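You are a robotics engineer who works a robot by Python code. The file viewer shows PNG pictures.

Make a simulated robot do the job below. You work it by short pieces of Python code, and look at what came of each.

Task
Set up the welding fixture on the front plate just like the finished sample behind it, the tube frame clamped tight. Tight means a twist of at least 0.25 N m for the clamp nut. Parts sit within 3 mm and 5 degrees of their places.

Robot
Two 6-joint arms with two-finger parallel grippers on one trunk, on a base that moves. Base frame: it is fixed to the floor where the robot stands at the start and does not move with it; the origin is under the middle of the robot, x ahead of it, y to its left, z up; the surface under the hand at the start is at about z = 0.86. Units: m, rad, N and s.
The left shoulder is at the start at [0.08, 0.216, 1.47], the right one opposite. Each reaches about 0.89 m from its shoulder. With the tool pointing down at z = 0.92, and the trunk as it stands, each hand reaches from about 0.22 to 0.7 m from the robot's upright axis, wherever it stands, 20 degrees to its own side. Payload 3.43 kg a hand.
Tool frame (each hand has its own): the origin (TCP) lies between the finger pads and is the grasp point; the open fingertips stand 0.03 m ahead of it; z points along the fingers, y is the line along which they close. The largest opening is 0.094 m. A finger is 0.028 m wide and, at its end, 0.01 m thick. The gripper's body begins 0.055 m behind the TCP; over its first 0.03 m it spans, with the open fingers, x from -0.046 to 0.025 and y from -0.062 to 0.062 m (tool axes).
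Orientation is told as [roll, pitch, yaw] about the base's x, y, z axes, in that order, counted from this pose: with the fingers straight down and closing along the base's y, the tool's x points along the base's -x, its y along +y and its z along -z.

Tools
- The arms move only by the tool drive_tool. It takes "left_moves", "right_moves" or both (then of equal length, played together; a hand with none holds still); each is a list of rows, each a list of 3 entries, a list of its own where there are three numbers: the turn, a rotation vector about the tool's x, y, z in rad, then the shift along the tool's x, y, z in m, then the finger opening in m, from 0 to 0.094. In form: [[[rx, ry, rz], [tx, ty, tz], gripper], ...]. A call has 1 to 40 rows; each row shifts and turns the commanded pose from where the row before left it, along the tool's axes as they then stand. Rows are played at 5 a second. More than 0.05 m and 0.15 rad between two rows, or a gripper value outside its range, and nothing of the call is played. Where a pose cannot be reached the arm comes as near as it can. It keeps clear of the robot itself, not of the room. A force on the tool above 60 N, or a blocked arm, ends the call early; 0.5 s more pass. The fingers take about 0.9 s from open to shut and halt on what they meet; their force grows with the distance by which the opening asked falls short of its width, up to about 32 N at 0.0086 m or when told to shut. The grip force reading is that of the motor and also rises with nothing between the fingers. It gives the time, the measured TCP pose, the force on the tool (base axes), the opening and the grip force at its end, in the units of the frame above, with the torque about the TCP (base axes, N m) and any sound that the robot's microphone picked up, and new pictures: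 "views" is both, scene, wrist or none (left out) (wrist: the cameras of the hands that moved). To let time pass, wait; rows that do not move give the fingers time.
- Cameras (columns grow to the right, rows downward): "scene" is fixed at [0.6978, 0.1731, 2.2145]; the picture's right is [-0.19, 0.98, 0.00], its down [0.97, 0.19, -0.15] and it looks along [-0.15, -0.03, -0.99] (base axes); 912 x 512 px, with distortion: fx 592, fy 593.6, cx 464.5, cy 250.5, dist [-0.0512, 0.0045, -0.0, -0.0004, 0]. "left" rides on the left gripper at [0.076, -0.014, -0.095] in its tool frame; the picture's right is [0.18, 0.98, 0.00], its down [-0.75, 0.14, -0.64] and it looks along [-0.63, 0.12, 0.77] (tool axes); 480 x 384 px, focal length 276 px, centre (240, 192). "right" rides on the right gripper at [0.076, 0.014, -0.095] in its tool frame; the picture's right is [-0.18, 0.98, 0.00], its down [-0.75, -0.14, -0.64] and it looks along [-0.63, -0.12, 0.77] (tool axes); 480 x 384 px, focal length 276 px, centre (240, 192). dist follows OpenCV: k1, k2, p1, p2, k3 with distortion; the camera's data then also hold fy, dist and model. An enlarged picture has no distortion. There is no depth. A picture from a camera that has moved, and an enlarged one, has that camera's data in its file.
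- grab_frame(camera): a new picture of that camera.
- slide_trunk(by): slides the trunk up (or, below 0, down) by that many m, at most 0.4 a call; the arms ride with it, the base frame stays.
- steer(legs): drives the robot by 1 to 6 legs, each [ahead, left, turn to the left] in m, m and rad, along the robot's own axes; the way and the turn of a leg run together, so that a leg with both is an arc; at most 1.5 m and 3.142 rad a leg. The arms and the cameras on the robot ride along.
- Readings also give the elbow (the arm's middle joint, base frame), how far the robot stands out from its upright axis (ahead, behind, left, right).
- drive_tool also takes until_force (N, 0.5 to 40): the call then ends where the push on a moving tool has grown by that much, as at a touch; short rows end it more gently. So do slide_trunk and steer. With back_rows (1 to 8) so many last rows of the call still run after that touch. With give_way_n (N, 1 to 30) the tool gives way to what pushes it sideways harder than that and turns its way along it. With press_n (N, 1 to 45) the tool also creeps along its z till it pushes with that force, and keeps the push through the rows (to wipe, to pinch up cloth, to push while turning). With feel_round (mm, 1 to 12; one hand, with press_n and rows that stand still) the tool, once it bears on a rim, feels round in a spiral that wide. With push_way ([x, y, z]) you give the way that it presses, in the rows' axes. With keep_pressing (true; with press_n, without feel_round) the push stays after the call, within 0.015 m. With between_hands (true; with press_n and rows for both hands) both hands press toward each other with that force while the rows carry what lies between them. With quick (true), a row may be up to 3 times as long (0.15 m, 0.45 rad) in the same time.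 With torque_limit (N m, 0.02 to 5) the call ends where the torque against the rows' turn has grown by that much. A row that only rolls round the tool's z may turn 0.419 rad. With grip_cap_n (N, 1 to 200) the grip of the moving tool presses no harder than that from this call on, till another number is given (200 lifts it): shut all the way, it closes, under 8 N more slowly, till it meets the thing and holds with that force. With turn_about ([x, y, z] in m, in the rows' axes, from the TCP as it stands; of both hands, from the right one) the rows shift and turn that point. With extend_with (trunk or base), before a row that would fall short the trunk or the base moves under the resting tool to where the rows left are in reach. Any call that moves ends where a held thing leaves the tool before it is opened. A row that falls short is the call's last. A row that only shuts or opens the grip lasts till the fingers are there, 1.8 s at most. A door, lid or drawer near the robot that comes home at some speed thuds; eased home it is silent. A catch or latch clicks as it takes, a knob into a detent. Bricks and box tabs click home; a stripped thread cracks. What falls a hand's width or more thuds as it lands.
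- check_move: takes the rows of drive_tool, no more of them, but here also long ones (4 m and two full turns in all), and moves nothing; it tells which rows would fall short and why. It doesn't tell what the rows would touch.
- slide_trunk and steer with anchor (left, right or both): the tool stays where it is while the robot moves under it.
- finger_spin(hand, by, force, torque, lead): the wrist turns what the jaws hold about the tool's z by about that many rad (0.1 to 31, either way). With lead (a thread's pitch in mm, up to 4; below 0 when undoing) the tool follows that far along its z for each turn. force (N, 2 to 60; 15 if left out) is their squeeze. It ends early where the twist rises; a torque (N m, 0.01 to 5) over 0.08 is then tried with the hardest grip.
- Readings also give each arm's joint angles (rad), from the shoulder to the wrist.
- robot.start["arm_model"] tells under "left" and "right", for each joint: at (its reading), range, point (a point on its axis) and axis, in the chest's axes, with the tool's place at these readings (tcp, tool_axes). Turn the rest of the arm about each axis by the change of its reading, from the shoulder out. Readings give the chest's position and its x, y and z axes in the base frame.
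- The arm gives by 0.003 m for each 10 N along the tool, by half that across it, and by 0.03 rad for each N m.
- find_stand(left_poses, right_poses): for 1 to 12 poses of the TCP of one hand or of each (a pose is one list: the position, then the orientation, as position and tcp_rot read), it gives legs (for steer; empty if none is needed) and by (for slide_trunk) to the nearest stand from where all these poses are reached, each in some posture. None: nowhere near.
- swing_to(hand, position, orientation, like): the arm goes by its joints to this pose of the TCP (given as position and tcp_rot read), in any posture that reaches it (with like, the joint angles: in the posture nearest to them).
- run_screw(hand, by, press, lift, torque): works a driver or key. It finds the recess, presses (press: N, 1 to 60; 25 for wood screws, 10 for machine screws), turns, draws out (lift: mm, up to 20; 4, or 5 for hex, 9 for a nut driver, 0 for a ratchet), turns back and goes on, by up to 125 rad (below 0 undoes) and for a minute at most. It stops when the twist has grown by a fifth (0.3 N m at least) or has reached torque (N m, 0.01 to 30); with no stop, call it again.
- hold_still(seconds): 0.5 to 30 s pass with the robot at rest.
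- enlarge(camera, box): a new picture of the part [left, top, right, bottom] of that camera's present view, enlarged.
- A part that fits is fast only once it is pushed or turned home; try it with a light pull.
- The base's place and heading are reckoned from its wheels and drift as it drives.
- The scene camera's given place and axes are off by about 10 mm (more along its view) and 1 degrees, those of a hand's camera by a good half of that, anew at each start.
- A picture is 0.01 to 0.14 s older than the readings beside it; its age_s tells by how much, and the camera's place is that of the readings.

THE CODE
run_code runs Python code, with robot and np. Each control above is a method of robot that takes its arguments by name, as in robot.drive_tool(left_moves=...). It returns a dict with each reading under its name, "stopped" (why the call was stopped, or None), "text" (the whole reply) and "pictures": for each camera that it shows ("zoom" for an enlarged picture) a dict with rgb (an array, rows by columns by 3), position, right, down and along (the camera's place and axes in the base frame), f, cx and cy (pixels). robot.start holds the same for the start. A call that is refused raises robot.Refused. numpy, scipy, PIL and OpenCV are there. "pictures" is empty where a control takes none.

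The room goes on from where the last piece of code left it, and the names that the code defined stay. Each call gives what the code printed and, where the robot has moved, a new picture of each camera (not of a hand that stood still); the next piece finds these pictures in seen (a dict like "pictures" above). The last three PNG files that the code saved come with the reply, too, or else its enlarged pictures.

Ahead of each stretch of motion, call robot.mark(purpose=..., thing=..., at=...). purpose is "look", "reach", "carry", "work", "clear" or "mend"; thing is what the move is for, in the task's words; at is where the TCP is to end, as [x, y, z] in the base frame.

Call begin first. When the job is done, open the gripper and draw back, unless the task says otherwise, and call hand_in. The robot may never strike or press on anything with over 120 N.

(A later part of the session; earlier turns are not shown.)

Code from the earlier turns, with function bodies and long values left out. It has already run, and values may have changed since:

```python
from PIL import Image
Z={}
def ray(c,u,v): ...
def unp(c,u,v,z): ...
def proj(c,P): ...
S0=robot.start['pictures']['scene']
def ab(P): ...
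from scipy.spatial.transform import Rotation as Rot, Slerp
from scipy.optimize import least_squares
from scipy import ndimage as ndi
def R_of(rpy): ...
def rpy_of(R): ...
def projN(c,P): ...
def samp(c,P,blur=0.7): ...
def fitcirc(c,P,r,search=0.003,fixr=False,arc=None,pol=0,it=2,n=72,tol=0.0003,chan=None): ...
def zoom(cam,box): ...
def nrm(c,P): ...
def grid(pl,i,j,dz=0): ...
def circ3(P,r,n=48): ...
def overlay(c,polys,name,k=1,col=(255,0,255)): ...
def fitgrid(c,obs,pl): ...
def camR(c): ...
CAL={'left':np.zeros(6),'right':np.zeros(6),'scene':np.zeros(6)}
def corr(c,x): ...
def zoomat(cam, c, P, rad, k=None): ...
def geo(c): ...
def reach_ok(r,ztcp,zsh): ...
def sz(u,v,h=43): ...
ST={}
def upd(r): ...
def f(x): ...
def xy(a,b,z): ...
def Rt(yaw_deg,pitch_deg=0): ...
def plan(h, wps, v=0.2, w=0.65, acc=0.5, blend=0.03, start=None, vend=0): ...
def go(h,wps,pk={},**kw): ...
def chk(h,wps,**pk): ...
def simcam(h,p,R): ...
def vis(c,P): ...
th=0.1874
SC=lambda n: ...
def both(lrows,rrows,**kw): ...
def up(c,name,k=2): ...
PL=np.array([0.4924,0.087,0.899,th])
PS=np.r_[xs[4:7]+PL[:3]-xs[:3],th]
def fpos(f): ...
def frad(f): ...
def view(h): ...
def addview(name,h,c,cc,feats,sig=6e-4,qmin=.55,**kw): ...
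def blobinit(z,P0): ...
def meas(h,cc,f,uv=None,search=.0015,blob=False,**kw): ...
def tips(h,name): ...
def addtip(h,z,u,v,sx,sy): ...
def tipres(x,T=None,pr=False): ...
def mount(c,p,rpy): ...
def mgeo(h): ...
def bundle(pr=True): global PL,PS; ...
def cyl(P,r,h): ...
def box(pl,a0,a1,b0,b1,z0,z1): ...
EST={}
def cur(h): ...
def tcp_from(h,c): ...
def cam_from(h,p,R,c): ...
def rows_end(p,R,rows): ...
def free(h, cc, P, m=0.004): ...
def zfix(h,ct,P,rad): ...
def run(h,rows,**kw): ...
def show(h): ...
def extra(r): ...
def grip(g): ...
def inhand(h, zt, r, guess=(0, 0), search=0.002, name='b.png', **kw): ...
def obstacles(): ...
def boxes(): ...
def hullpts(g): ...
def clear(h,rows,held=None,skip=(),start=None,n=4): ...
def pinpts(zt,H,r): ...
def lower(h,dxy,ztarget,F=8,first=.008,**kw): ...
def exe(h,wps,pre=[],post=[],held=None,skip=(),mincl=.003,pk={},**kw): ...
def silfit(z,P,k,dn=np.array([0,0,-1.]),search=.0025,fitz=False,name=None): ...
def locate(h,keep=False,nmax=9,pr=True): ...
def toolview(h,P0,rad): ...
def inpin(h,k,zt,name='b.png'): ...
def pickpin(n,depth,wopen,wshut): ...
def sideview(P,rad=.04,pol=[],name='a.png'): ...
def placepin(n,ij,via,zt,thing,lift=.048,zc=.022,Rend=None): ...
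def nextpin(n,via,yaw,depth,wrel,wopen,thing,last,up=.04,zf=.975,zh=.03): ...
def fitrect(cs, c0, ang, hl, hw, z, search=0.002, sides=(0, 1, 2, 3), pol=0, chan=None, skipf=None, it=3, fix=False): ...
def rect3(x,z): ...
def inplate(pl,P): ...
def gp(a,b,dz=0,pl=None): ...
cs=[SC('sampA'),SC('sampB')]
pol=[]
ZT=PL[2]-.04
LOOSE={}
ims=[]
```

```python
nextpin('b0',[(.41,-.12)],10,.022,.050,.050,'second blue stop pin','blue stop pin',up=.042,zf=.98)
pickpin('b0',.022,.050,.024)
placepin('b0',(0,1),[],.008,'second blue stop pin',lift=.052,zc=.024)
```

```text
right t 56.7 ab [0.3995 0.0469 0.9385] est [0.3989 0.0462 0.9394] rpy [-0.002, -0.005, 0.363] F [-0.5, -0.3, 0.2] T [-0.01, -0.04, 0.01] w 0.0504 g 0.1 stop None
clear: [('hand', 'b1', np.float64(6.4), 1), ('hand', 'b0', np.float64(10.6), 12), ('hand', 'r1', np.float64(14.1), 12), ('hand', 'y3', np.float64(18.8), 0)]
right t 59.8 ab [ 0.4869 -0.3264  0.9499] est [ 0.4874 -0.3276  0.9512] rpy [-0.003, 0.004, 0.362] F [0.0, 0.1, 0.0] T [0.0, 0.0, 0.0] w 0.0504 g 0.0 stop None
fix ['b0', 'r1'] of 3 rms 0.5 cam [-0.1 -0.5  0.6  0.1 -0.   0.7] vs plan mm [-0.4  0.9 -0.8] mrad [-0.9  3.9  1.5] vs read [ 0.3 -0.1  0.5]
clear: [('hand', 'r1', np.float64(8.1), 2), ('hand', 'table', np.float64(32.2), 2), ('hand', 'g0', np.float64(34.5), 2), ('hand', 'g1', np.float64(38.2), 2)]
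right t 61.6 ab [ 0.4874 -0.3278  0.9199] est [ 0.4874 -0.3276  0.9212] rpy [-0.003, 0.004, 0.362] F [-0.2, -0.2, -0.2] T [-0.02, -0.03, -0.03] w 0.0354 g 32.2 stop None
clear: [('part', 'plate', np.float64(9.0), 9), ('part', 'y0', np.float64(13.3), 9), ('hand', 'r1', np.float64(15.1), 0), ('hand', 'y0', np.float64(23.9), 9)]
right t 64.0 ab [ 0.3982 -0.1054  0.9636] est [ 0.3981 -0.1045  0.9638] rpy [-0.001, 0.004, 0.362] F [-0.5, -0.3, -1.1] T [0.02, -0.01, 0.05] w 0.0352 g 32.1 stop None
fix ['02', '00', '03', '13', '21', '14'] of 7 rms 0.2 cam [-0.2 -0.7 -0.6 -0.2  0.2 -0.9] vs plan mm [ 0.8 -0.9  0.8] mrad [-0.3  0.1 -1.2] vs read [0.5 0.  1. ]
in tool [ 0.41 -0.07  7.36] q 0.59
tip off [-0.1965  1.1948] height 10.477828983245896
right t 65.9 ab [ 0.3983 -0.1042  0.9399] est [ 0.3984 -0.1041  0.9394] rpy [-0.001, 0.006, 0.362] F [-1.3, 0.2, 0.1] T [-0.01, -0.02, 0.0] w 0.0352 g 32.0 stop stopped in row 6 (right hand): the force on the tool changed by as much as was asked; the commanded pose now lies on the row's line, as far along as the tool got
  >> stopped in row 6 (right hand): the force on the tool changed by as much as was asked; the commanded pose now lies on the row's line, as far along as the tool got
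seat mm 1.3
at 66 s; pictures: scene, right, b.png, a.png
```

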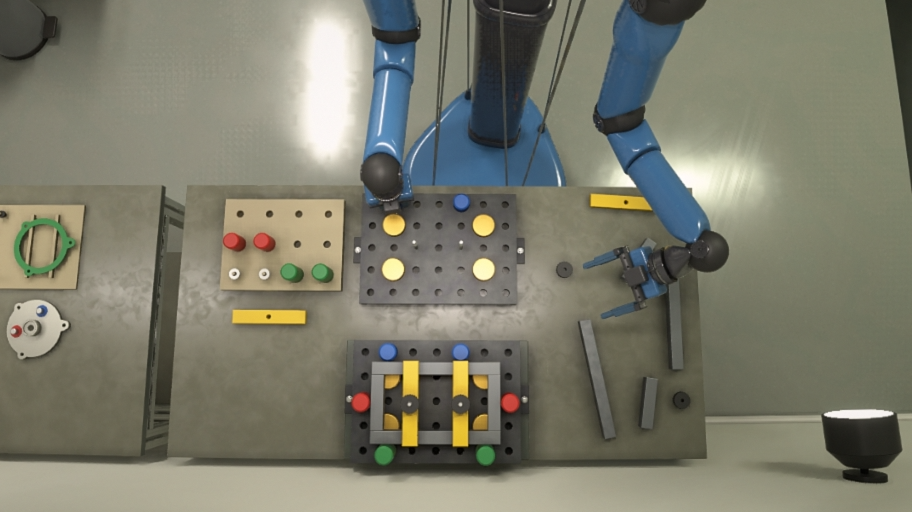

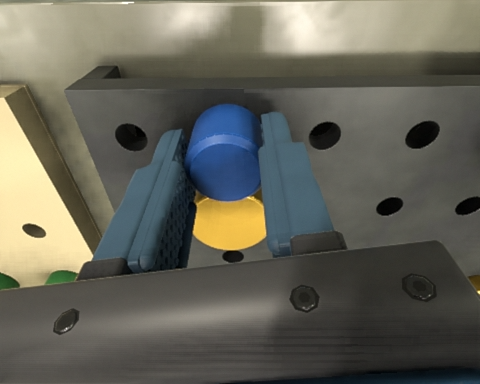

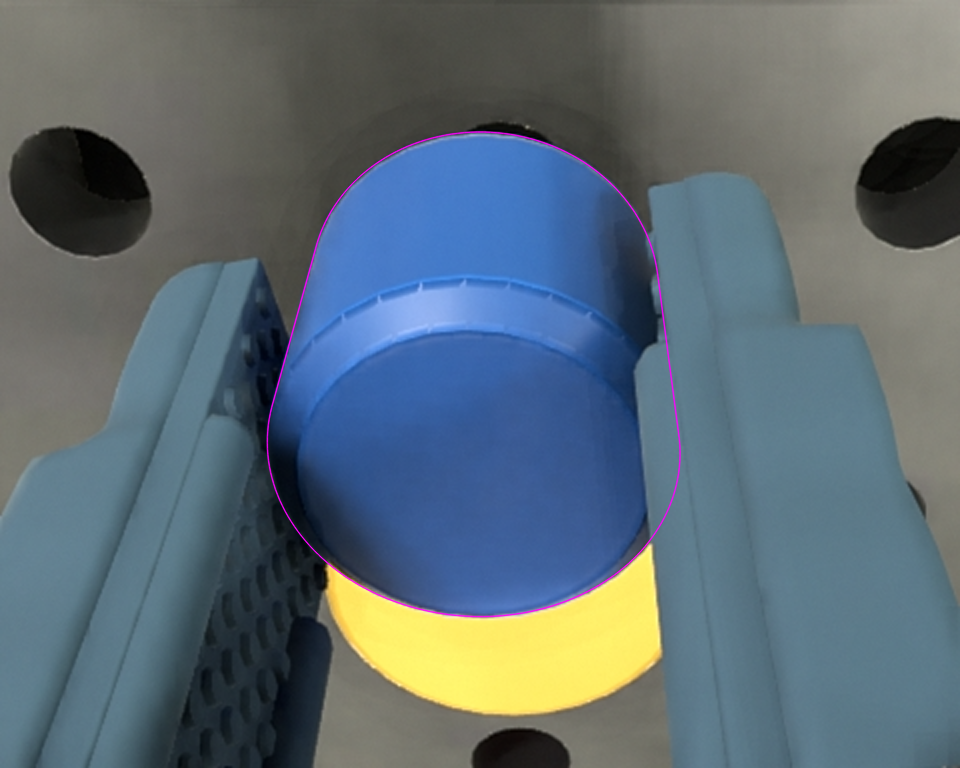

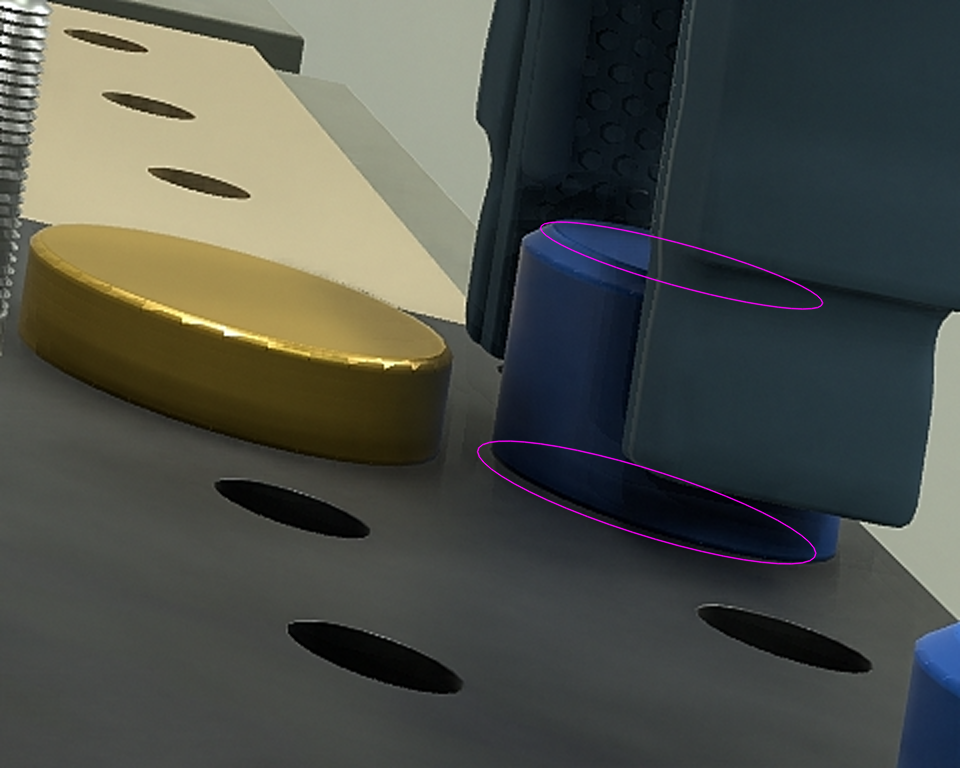

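```python
nextpin('g1',[],10,.022,.050,.050,'green stop pin','second blue stop pin',up=.042,zf=.995,zh=.028)
pickpin('g1',.022,.050,.024)
placepin('g1',(4,5),[(.595,-.13)],.008,'green stop pin',lift=.050,zc=.022)
```

```text
right t 66.7 ab [ 0.3982 -0.1041  0.9396] est [ 0.3984 -0.1041  0.9394] rpy [-0.003, 0.004, 0.362] F [0.7, 0.6, 0.1] T [-0.01, -0.01, -0.03] w 0.0502 g 0.1 stop None
clear: [('hand', 'b0', np.float64(6.5), 1), ('hand', 'g1', np.float64(9.2), 8), ('hand', 'y0', np.float64(13.4), 0), ('hand', 'g0', np.float64(15.1), 8)]
right t 69.0 ab [ 0.5563 -0.26    0.9783] est [ 0.5578 -0.2597  0.9779] rpy [0.003, -0.002, 0.353] F [0.2, -0.4, 0.1] T [-0.03, -0.02, -0.02] w 0.0502 g 0.1 stop None
fix ['g1', 'g0', '30', '40', '41'] of 6 rms 0.6 cam [ 1.1  0.7 -1.2 -0.5  0.5  0.5] vs plan mm [-0.7 -0.6 -0.2] mrad [ 4.  -1.4 -6.9] vs read [ 0.7 -0.  -0.6]
clear: [('hand', 'g0', np.float64(8.3), 2), ('hand', 'plate', np.float64(47.7), 2), ('hand', 'table', np.float64(60.8), 2), ('hand', 'w1', np.float64(89.2), 2)]
right t 70.8 ab [ 0.5578 -0.259   0.9498] est [ 0.5578 -0.2597  0.9499] rpy [0.005, 0.0, 0.353] F [-0.9, -0.1, 0.2] T [0.02, 0.01, 0.01] w 0.0356 g 32.1 stop None
clear: [('part', 'plate', np.float64(9.0), 12), ('part', 'y2', np.float64(13.3), 12), ('hand', 'g0', np.float64(15.7), 0), ('part', 'y1', np.float64(16.1), 6)]
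right t 73.9 ab [0.5984 0.0946 0.9912] est [0.5987 0.0949 0.9918] rpy [0.003, 0.0, 0.353] F [0.2, 0.7, -1.6] T [-0.02, -0.01, -0.03] w 0.0356 g 32.0 stop None
fix ['34', '46', '44', '33', '43'] of 6 rms 0.3 cam [ 0.2 -0.4 -0.4  0.6  0.3 -0.7] vs plan mm [-0.7 -0.8 -0.4] mrad [ 0.9  1.8 -1.1] vs read [-0.5 -0.4  0.2]
in tool [ 0.89 -0.13  8.9 ] q 0.66
tip off [1.5535 0.8167] height 7.74878773155685
right t 75.9 ab [0.6005 0.0963 0.969 ] est [0.6005 0.0952 0.9689] rpy [0.003, 0.0, 0.353] F [0.6, -0.4, -0.2] T [-0.01, 0.04, -0.01] w 0.0356 g 32.3 stop stopped in row 6 (right hand): the force on the tool changed by as much as was asked; the commanded pose now lies on the row's line, as far along as the tool got
  >> stopped in row 6 (right hand): the force on the tool changed by as much as was asked; the commanded pose now lies on the row's line, as far along as the tool got
seat mm 1.3
at 76 s; pictures: scene, right, b.png, a.png
```

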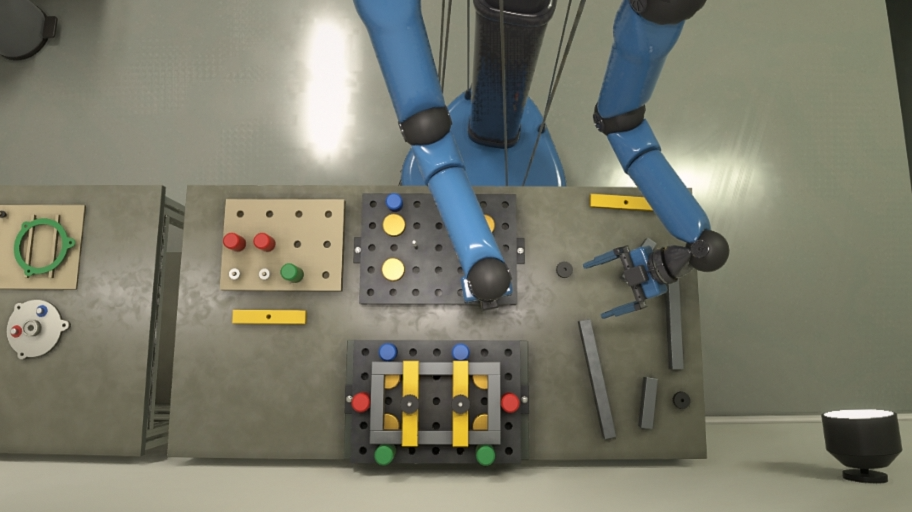

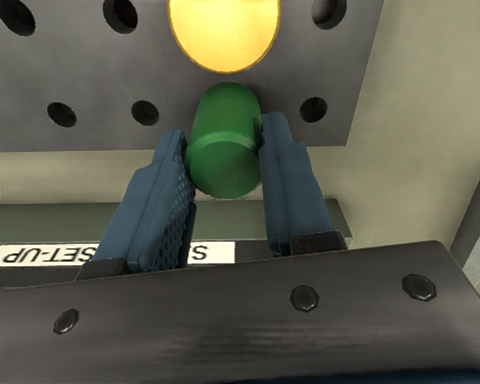

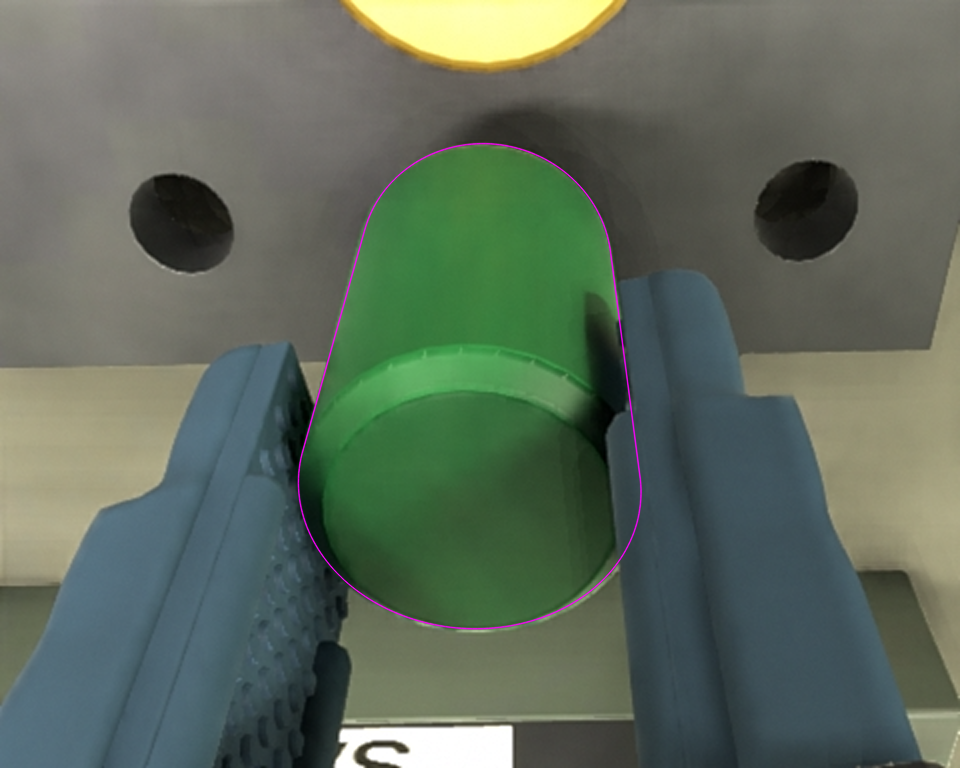

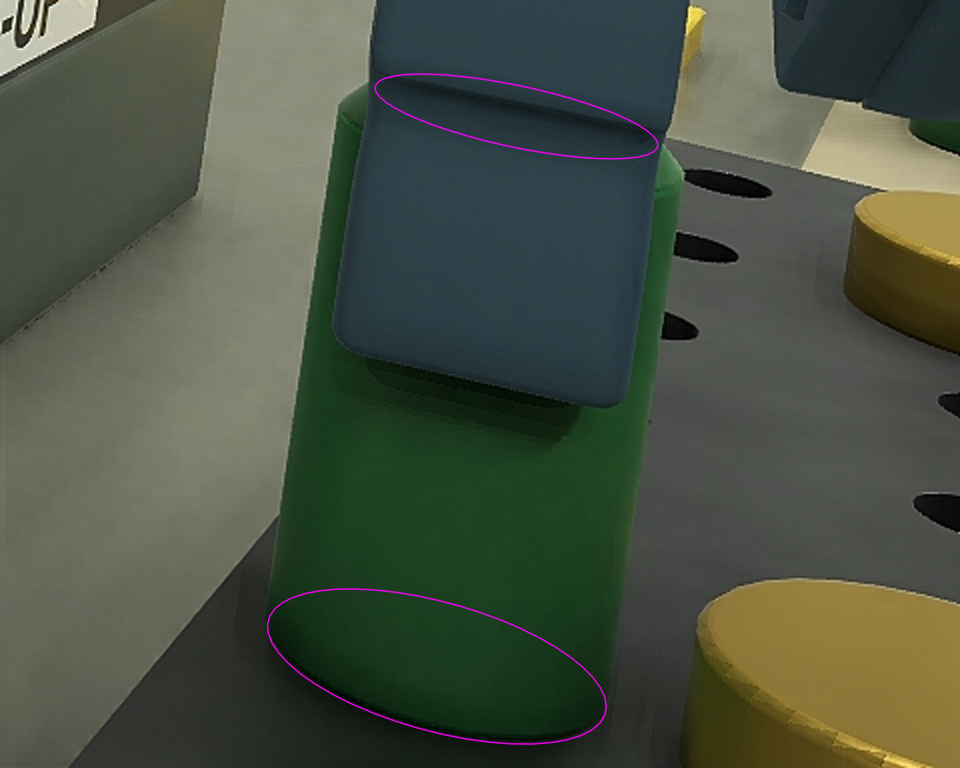

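```python
nextpin('g0',[(.59,-.1,1.005)],10,.022,.050,.050,'second green stop pin','green stop pin',up=.04,zf=.998,zh=.028)
pickpin('g0',.022,.050,.024)
placepin('g0',(4,1),[],.008,'second green stop pin',lift=.050,zc=.022)
```

```text
right t 76.7 ab [0.6007 0.0964 0.9686] est [0.6005 0.0952 0.9689] rpy [0.003, 0.0, 0.353] F [0.1, -0.1, 0.1] T [-0.01, -0.02, 0.02] w 0.0504 g 0.1 stop None
clear: [('hand', 'g1', np.float64(6.3), 1), ('hand', 'g0', np.float64(9.2), 12), ('hand', 'y2', np.float64(33.1), 0), ('hand', 'sample', np.float64(47.8), 0)]
right t 79.6 ab [ 0.5579 -0.3262  0.978 ] est [ 0.5575 -0.3276  0.9779] rpy [-0.002, -0.001, 0.365] F [-0.2, 0.1, -0.1] T [0.0, -0.03, -0.02] w 0.0504 g 0.1 stop None
fix ['g0', 'w1'] of 3 rms 0.9 cam [ 0.9  1.  -0.7  0.2 -0.2  0.6] vs plan mm [0.3 0.7 1.8] mrad [1.3 0.1 2.7] vs read [ 0.2 -0.8  1.7]
clear: [('hand', 'w1', np.float64(27.3), 2), ('hand', 'r1', np.float64(52.1), 2), ('hand', 'table', np.float64(60.9), 2), ('hand', 'w0', np.float64(89.1), 2)]
right t 81.3 ab [ 0.5583 -0.328   0.9477] est [ 0.5575 -0.3276  0.9499] rpy [-0.002, -0.001, 0.365] F [0.1, -0.5, 0.7] T [-0.04, 0.03, -0.03] w 0.0356 g 32.1 stop None
clear: [('part', 'plate', np.float64(9.0), 9), ('part', 'y1', np.float64(13.3), 9), ('hand', 'w1', np.float64(34.2), 0), ('part', 'w1', np.float64(38.3), 0)]
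right t 83.8 ab [ 0.5981 -0.1063  0.9891] est [ 0.5981 -0.1051  0.9918] rpy [0.0, -0.001, 0.365] F [0.0, 0.2, -1.9] T [-0.02, -0.04, -0.01] w 0.0356 g 31.4 stop None
fix ['42', '40', '43', '44'] of 5 rms 0.2 cam [ 0.8 -0.9  0.4  0.4 -0.3  1.2] vs plan mm [ 0.4 -0.5 -2.8] mrad [-0.3  0.9 -0.1] vs read [ 0.2  0.6 -0.1]
in tool [ 1.29 -0.07  6.68] q 0.68
tip off [0.8388 0.9958] height 7.520775249557299
right t 85.4 ab [ 0.5983 -0.1034  0.9662] est [ 0.5989 -0.1044  0.9666] rpy [-0.004, -0.001, 0.365] F [0.4, 0.4, 4.1] T [-0.08, 0.06, -0.01] w 0.0356 g 32.2 stop None
seat mm 1.1
at 85 s; pictures: scene, right, b.png, a.png
```

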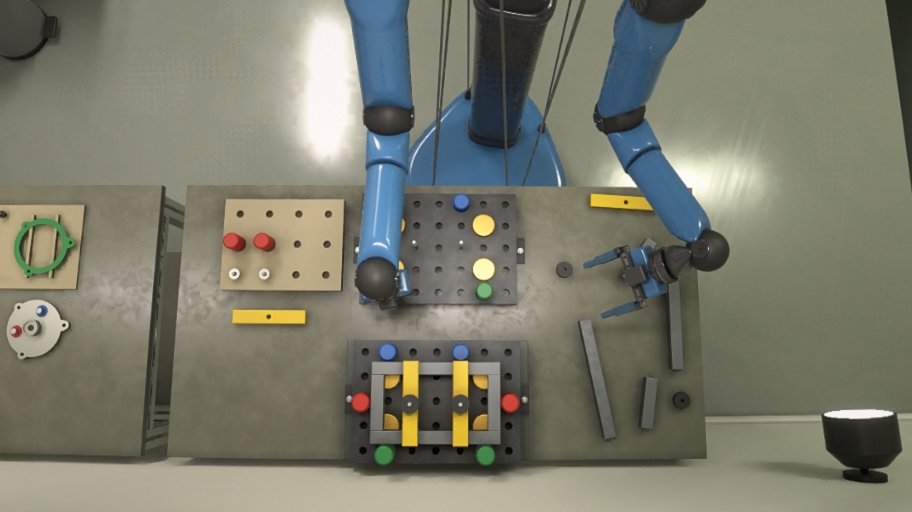

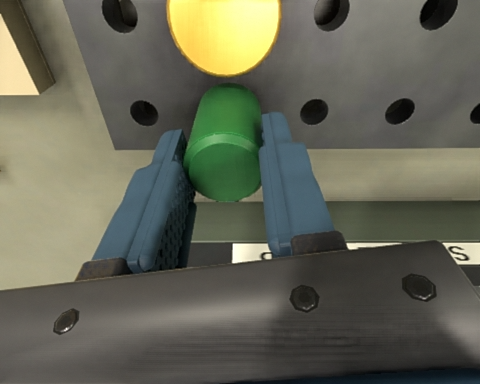

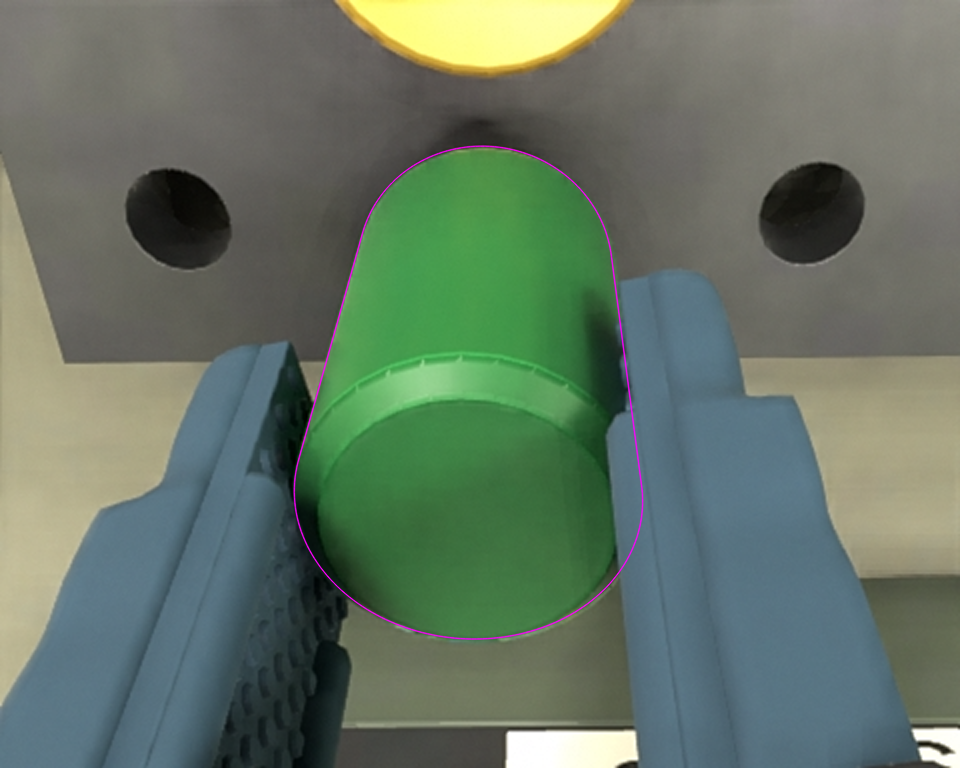

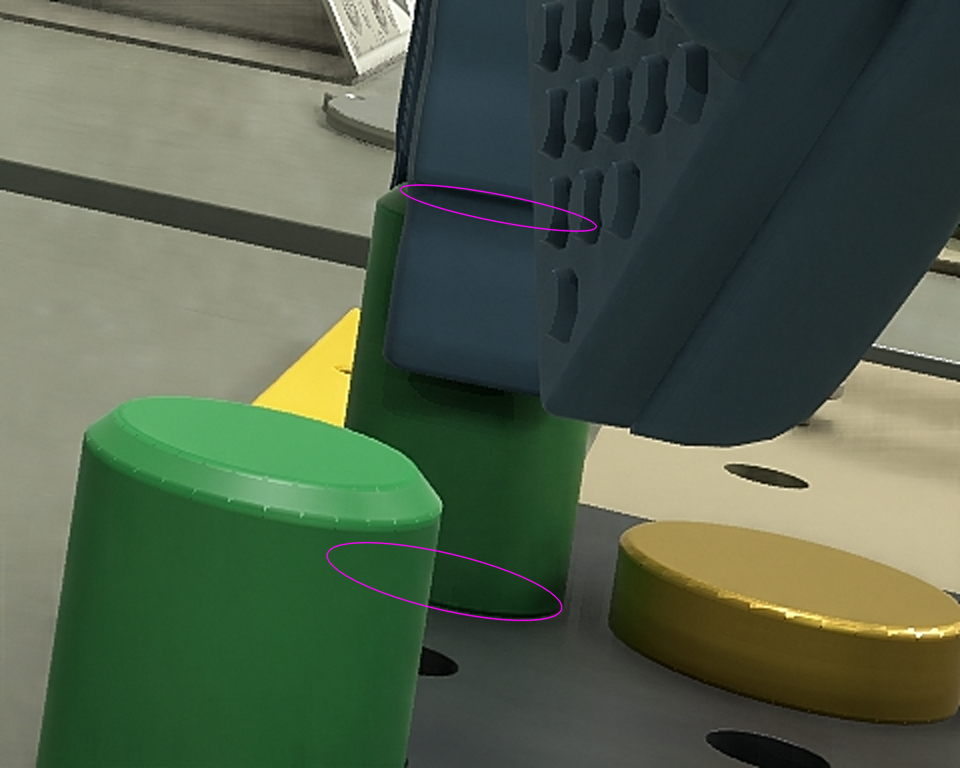

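```python
nextpin('r1',[],10,.022,.050,.050,'red stop pin','second green stop pin',up=.042,zf=.99,zh=.028)
pickpin('r1',.022,.050,.024)
placepin('r1',(2,6),[(.452,-.15),(.452,.085)],.008,'red stop pin',lift=.054,zc=.026)
```

```text
right t 86.8 ab [ 0.5988 -0.1036  0.9662] est [ 0.5989 -0.1044  0.9666] rpy [0.0, 0.001, 0.365] F [0.1, -1.0, 1.1] T [-0.01, 0.03, 0.02] w 0.0497 g 0.1 stop None
clear: [('hand', 'g0', np.float64(6.4), 1), ('hand', 'r1', np.float64(9.2), 10), ('hand', 'r0', np.float64(15.3), 10), ('hand', 'y1', np.float64(30.3), 0)]
right t 89.3 ab [ 0.4893 -0.3971  0.9596] est [ 0.4894 -0.3974  0.9601] rpy [0.0, 0.001, 0.365] F [0.0, 0.5, 0.8] T [0.01, 0.02, -0.02] w 0.0497 g 0.0 stop None
fix ['r1', 'r0', 'w1'] of 3 rms 0.3 cam [ 0.5 -0.3 -0.4  0.   0.   0.6] vs plan mm [-0.4  0.2  0.6] mrad [ 0.4  0.1 -0.5] vs read [-0.3 -0.1  1. ]
clear: [('hand', 'r0', np.float64(8.2), 2), ('hand', 'w1', np.float64(42.8), 3), ('hand', 'table', np.float64(45.8), 2), ('hand', 'w0', np.float64(49.4), 2)]
right t 91.2 ab [ 0.4857 -0.3951  0.9343] est [ 0.4872 -0.3957  0.9349] rpy [0.003, 0.004, 0.366] F [0.9, -0.6, 0.0] T [0.04, 0.0, 0.01] w 0.0356 g 32.0 stop None
clear: [('part', 'plate', np.float64(9.0), 17), ('part', 'y0', np.float64(11.9), 9), ('part', 'y3', np.float64(12.0), 14), ('hand', 'r0', np.float64(15.7), 0)]
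right t 95.2 ab [0.4972 0.1458 0.9748] est [0.4989 0.1452 0.9778] rpy [0.003, 0.004, 0.366] F [-0.3, -0.1, 0.0] T [0.0, -0.01, 0.05] w 0.0356 g 32.0 stop None
fix ['16', '25', '14', '34', '46', '33', '43'] of 9 rms 0.3 cam [-0.7 -0.1 -0.1  0.4 -1.3 -1.3] vs plan mm [-1.5 -0.3 -3.4] mrad [-0.9  2.3 -0.8] vs read [ 0.3 -0.6 -0.4]
in tool [-0.14  0.08  6.89] q 0.63
tip off [1.6274 0.1287] height 6.726587903400749
right t 97.2 ab [0.4996 0.1451 0.9535] est [0.4992 0.1449 0.9533] rpy [0.002, 0.009, 0.364] F [-3.1, -0.8, 0.7] T [-0.02, 0.11, 0.0] w 0.0356 g 32.8 stop stopped in row 6 (right hand): the force on the tool changed by as much as was asked; the commanded pose now lies on the row's line, as far along as the tool got
  >> stopped in row 6 (right hand): the force on the tool changed by as much as was asked; the commanded pose now lies on the row's line, as far along as the tool got
seat mm 1.6
at 97 s; pictures: scene, right, b.png, a.png
```

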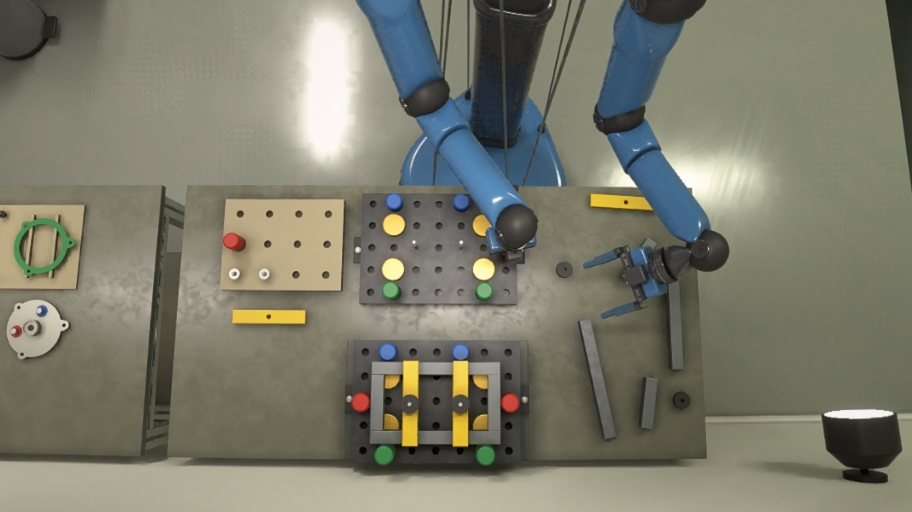

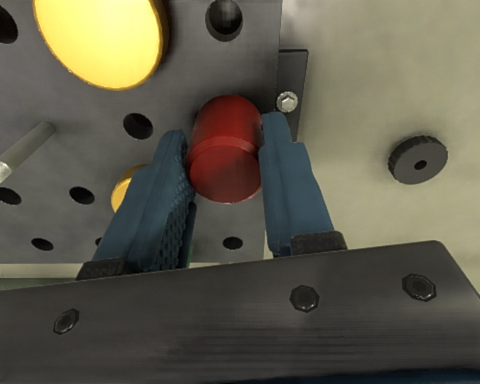

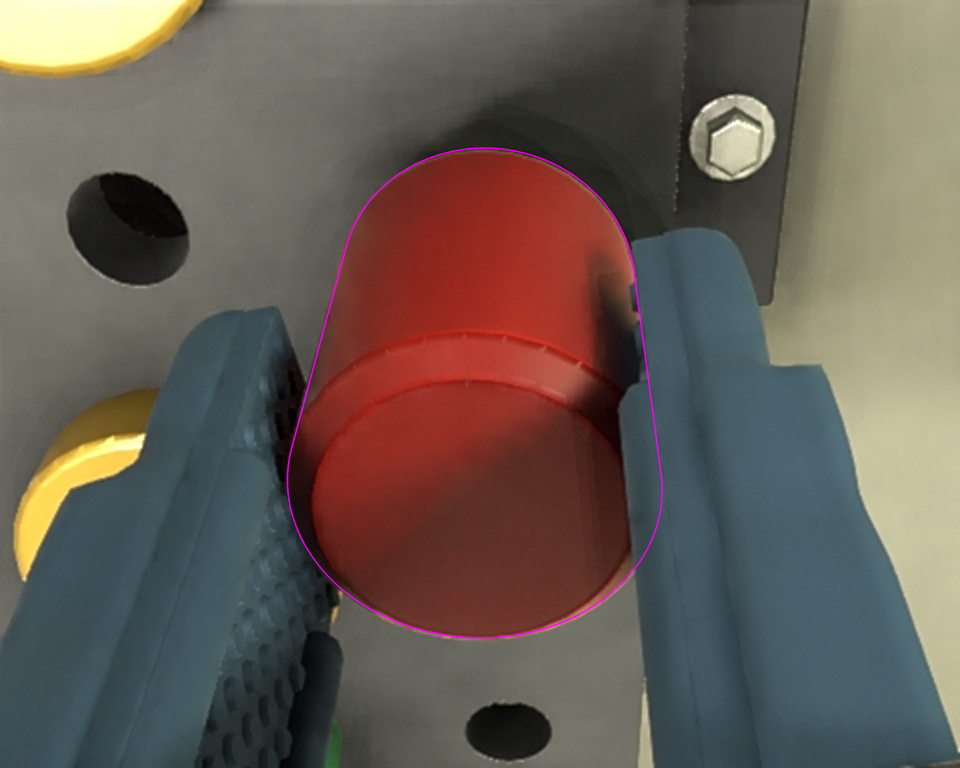

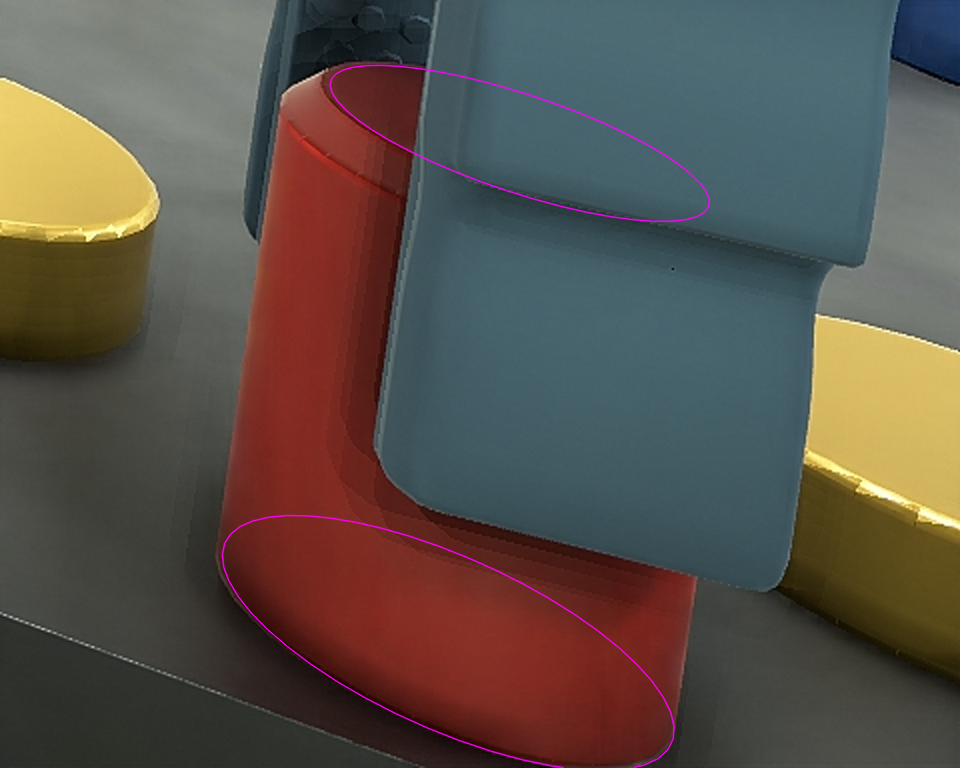

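```python
e_=EST['right'];ct=locate('right',keep=True);EST['right']=e_
Z['nut1R']=zfix('right',ct,xy(.54,.283,.872),.035)
nextpin('r0',[(.455,.08),(.455,-.13)],10,.022,.050,.050,'second red stop pin','red stop pin',up=.042,zf=.992,zh=.028)
pickpin('r0',.022,.050,.024)
placepin('r0',(2,0),[],.008,'second red stop pin',lift=.050,zc=.022)
Image.fromarray(Z['nut1R']['rgb']).save('c.png')
```

```text
fix ['16', '25', '34', '46', '43'] of 6 rms 0.2 cam [ 1.  -0.3  0.1  0.2  0.1 -0.5] vs plan mm [-0.7  0.7 -0.5] mrad [-0.3  0.2  0.5] vs read [-1.   0.4 -0.7]
right t 98.0 ab [0.5016 0.1462 0.9522] est [0.4992 0.1449 0.9533] rpy [0.002, 0.009, 0.364] F [0.2, 0.4, 0.1] T [0.0, 0.02, 0.0] w 0.0505 g 0.0 stop None
clear: [('hand', 'r1', np.float64(5.9), 1), ('hand', 'r0', np.float64(9.2), 16), ('hand', 'stud', np.float64(12.7), 3), ('hand', 'y2', np.float64(16.5), 0)]
right t 101.8 ab [ 0.4888 -0.4615  0.9643] est [ 0.4869 -0.4638  0.9629] rpy [-0.003, -0.004, 0.365] F [-0.1, 0.3, -0.3] T [-0.01, 0.01, -0.01] w 0.0505 g 0.0 stop None
fix ['r0', 'w0'] of 2 rms 0.4 cam [-0.1  0.  -0.3 -0.4  0.2 -0.1] vs plan mm [1.3 2.1 1.5] mrad [-1.3 -6.3  2.8] vs read [-0.1 -0.4  0.1]
clear: [('hand', 'w0', np.float64(42.7), 3), ('hand', 'table', np.float64(45.7), 2), ('hand', 'w1', np.float64(57.6), 2), ('hand', 'plate', np.float64(233.2), 2)]
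right t 103.4 ab [ 0.4851 -0.4643  0.9345] est [ 0.4869 -0.4638  0.9349] rpy [-0.003, -0.004, 0.365] F [-0.8, -0.2, 0.6] T [0.0, 0.0, -0.01] w 0.0356 g 32.3 stop None
clear: [('part', 'plate', np.float64(9.0), 11), ('part', 'y1', np.float64(30.0), 11), ('part', 'y0', np.float64(30.4), 11), ('hand', 'y0', np.float64(38.0), 11)]
right t 106.3 ab [ 0.4971 -0.1561  0.9768] est [ 0.498  -0.1548  0.9778] rpy [-0.003, -0.004, 0.365] F [1.5, -0.7, -1.8] T [-0.01, -0.01, -0.01] w 0.0353 g 32.4 stop None
fix ['21', '32', '40', '33', '43'] of 7 rms 0.2 cam [ 0.4 -0.3 -0.4  0.4  0.5  0.4] vs plan mm [ 0.  -1.3 -0.2] mrad [0.1 1.8 0.1] vs read [0.6 0.2 0.7]
in tool [ 0.62 -0.17  7.44] q 0.66
tip off [0.2055 1.7506] height 9.328276951291791
right t 108.3 ab [ 0.4993 -0.1549  0.9533] est [ 0.4988 -0.1547  0.9533] rpy [-0.005, 0.001, 0.366] F [-2.2, -1.3, 0.9] T [-0.09, 0.12, 0.0] w 0.0353 g 32.2 stop stopped in row 6 (right hand): the force on the tool changed by as much as was asked; the commanded pose now lies on the row's line, as far along as the tool got
  >> stopped in row 6 (right hand): the force on the tool changed by as much as was asked; the commanded pose now lies on the row's line, as far along as the tool got
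seat mm 1.1
at 108 s; pictures: scene, right, b.png, a.png, c.png
```

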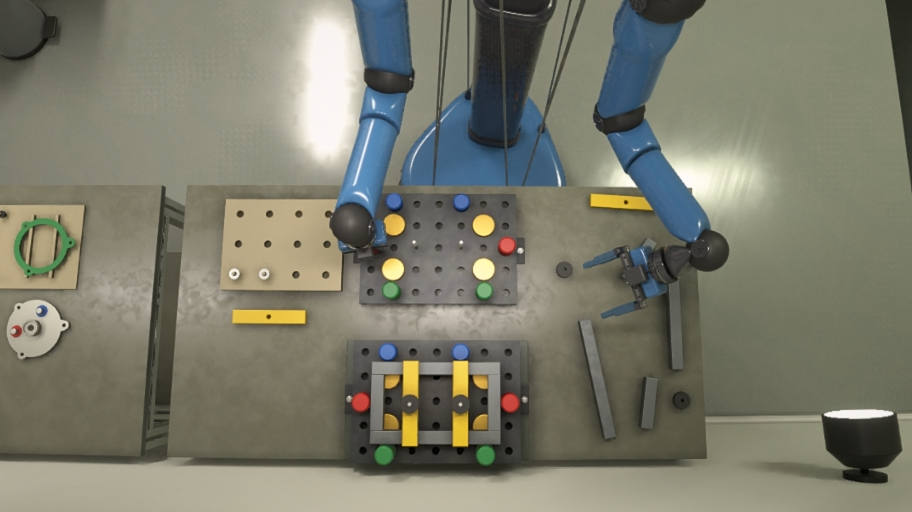

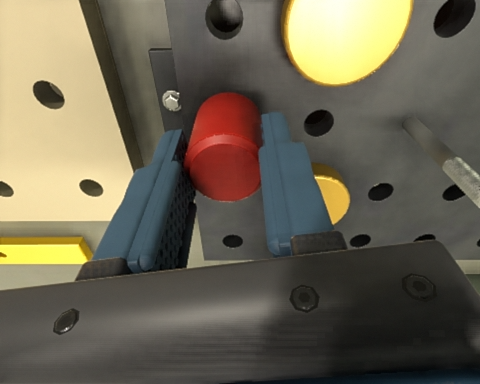

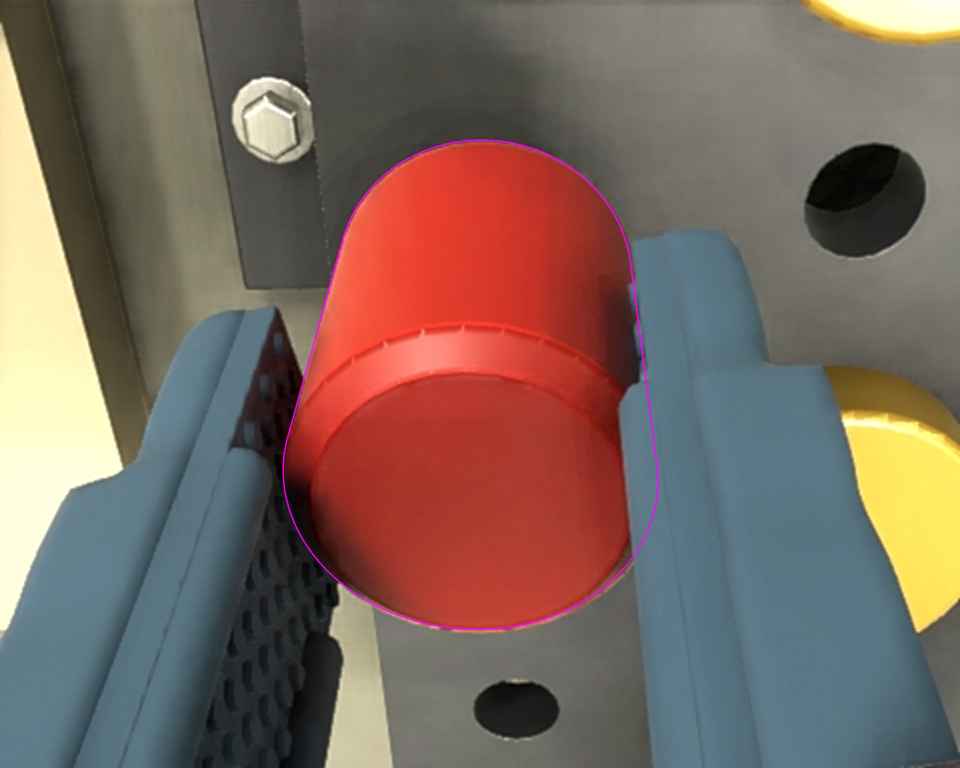

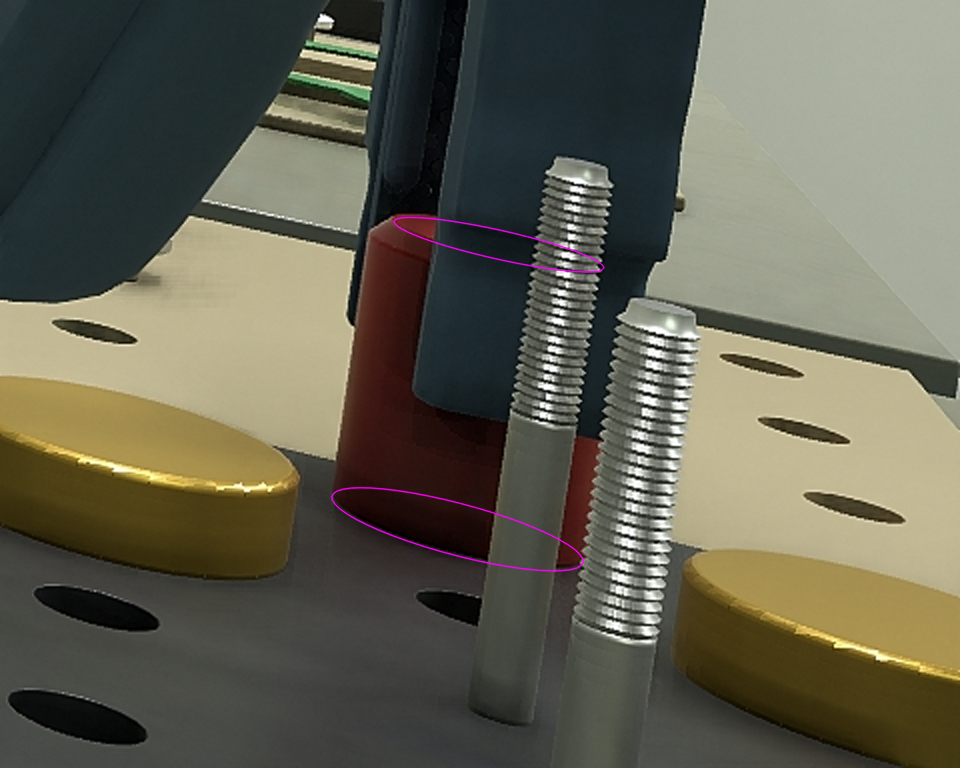

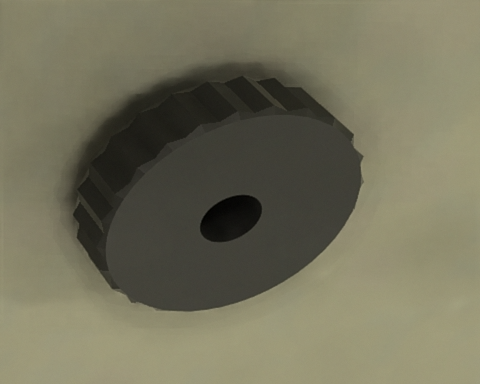

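```python
bundle()
print(ST['trunk travel left (down, up)'],ST['chest position'])
def tryposes(h,poses):
    p,R=cur(h);rows=[]
    for q,Q in poses:
        rows.append([Rot.from_matrix(R.T@Q).as_rotvec().tolist(),(R.T@(q-p)).tolist(),.05]);p,R=q,Q
    return robot.check_move(**{h+'_moves':rows})['text']
for n,(a,b,yw) in dict(long1=(.786,.347,11),long2=(.638,.528,0),short1=(.493,.473,-35),short2=(.804,.466,-8),strapL=(.385,.431,-93),nut1=(.54,.283,0),nut2=(.836,.539,0)).items():
    print(n,tryposes('left',[(xy(a,b,.97),Rt(yw)),(xy(a,b,.893),Rt(yw))]))
for z in(1.0,1.02,1.04): print('stud',z,tryposes('left',[(xy(.498,.2,z),Rt(0)),(xy(.498,.045,z),Rt(0))]),'|',tryposes('right',[(xy(.498,-.2,z),Rt(0)),(xy(.498,-.055,z),Rt(0))]))
print('strapR',tryposes('right',[(xy(.6515,-.388,.97),Rt(90)),(xy(.6515,-.388,.891),Rt(90))]))
print('w0',tryposes('right',[(xy(.557,-.464,.97),Rt(10)),(xy(.557,-.464,.915),Rt(10))]))
```

```text
rms 0.3541907817946257 worst [(1.3, ('S', ('h', 4, 0))), (1.4, ('S', ('h', 3, 4))), (1.5, ('S', ('h', 4, 6)))]
scene [ 1.2  1.1  5.6 10.6  9.5  3. ] sd [1.8 1.4 0.7 1.  1.3 0.8]
left [ 1.6 -4.1 -1.4 -0.9 -5.4 -2.9] sd [0.3 0.4 0.7 1.6 1.5 1.3]
right [ 6.2  0.6 10.8 -2.9 -2.1  3.4] sd [0.2 0.4 0.7 0.8 0.8 0.7]
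plate [490.7  87.9 898.9 184.3] sd [0.4 0.3 0.7 0.8]
sample [815.2 148.3 948.8 184.2] sd [0.4 0.4 0.7 0.9]
odo [ 2.4 -0.1  3.1] sd [1.1 1.3 2. ]
{'y0': [416.9, -463.7, 894.7], 'y1': [417.3, -395.7, 894.8], 'y2': [417.4, -327.8, 894.8], 'y3': [417.6, -259.9, 894.7], 'r0': [487.0, -464.1, 927.0], 'r1': [487.1, -396.0, 927.0], 'b0': [487.4, -327.9, 913.3], 'b1': [487.6, -260.0, 913.3], 'g0': [557.5, -328.0, 941.8], 'g1': [557.7, -260.1, 941.8], 'w0': [557.2, -464.1, 893.2], 'w1': [557.4, -396.2, 893.2]} sd y3 [0.4 0.3 0.8]
{'L0': [-0.0, 0.7, -0.6, 0.1, -0.2, -0.5], 'R2': [-0.5, 0.0, 0.6, -0.0, -1.0, 0.5], 'L2': [-0.4, 0.0, 0.4, -0.5, -0.3, 0.2], 'R1': [-0.1, 0.1, 0.1, -0.1, -0.1, 0.0], 'r1': [-1.0, 0.2, -0.1, 0.0, -0.7, 0.4], 'r2': [-0.0, 0.7, 0.7, -0.6, -0.1, 0.8], 'r3': [0.8, 0.1, -0.2, -0.4, 1.3, 0.7], 'r4': [0.2, 0.0, 0.6, 0.1, -0.2, -0.4], 'r5': [-0.5, -1.1, -0.2, 0.4, 0.0, -0.2], 'r6': [-0.9, -0.2, -0.1, 0.1, 0.5, -1.2], 'r7': [1.1, -0.1, -0.1, 0.4, 0.9, -0.5], 'r8': [0.1, 0.1, -0.1, 0.0, -1.0, 0.5], 'r9': [-0.5, -0.6, -0.4, -0.4, 0.2, -0.9], 'r10': [0.7, 0.8, -1.1, -0.8, 0.8, 1.1], 'r11': [-0.1, -0.2, -0.2, 0.5, 0.3, -0.8], 'r12': [0.5, -0.7, 0.6, 0.3, -0.5, 1.2], 'r13': [0.2, -0.2, -0.2, -0.1, -0.0, 0.4], 'r14': [-1.0, 0.1, 0.2, 0.4, -1.2, -1.4], 'r15': [0.6, -0.1, 0.4, 0.2, 0.2, -0.6], 'r16': [0.1, -0.1, -0.2, 0.3, 0.4, 0.5]}
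[-0.801, 0.039] [0.0709, 0.1542, 1.4701]
long1 every row is in reach
long2 every row is in reach
short1 every row is in reach
short2 left hand would fall short: row 2 (row 2: the arm is stretched; short by 0.043 m and 0.0 rad; the last pose is in reach with the trunk moved by -0.05 m; with extend_with the robot looks for a place from which the rows are in reach)
strapL left hand would fall short: row 1, 2 (row 1: joint 5 at its end (1 is at the shoulder); short by 0.139 m and 0.541 rad; no clear posture reaches the last pose from here; it does with the base 0.0 m ahead and 0.1 to the left; it does with the tool turned by [0.314, 0.419, 0.0] rad about the base axes; with extend_with the robot looks for a place from which the rows are in reach)
nut1 every row is in reach
nut2 left hand would fall short: row 1, 2 (row 1: the arm is stretched; short by 0.025 m and 0.122 rad; the last pose is in reach with the trunk moved by -0.2 m; with extend_with the robot looks for a place from which the rows are in reach)
stud 1.0 every row is in reach | every row is in reach
stud 1.02 left hand would fall short: row 1, 2 (row 1: joint 5 at its end (1 is at the shoulder); short by 0.011 m and 0.105 rad; no clear posture reaches the last pose from here; it does with the base 0.0 m ahead and 0.1 to the left; it does with the tool turned by [-0.262, -0.052, 0.0] rad about the base axes; with extend_with the robot looks for a place from which the rows are in reach) | right hand would fall short: row 1, 2 (row 1: joint 5 at its end (1 is at the shoulder); short by 0.01 m and 0.017 rad; no clear posture reaches the last pose from here; it does with the base -0.071 m ahead and 0.071 to the left; it does with the tool turned by [0.209, -0.14, 0.0] rad about the base axes; with extend_with the robot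 looks for a place from which the rows are in reach)
stud 1.04 left hand would fall short: row 1, 2 (row 1: joint 5 at its end (1 is at the shoulder); short by 0.023 m and 0.209 rad; no clear posture reaches the last pose from here; it does with the base -0.071 m ahead and 0.071 to the left; it does with the tool turned by [-0.262, -0.052, 0.0] rad about the base axes; with extend_with the robot looks for a place from which the rows are in reach) | right hand would fall short: row 1, 2 (row 1: joint 5 at its end (1 is at the shoulder); short by 0.033 m and 0.052 rad; no clear posture reaches the last pose from here; it does with the base -0.1 m ahead and 0.0 to the left; it does with the tool turned by [0.209, -0.14, 0.0] rad about the base axes; with extend_with the robot looks for a place from which the rows are in reach)
strapR right hand would fall short: row 2 (row 2: the arm is stretched; short by 0.03 m and 0.0 rad; the last pose is in reach with the trunk moved by -0.15 m; with extend_with the robot looks for a place from which the rows are in reach)
w0 every row is in reach
at 108 s; pictures: scene
```

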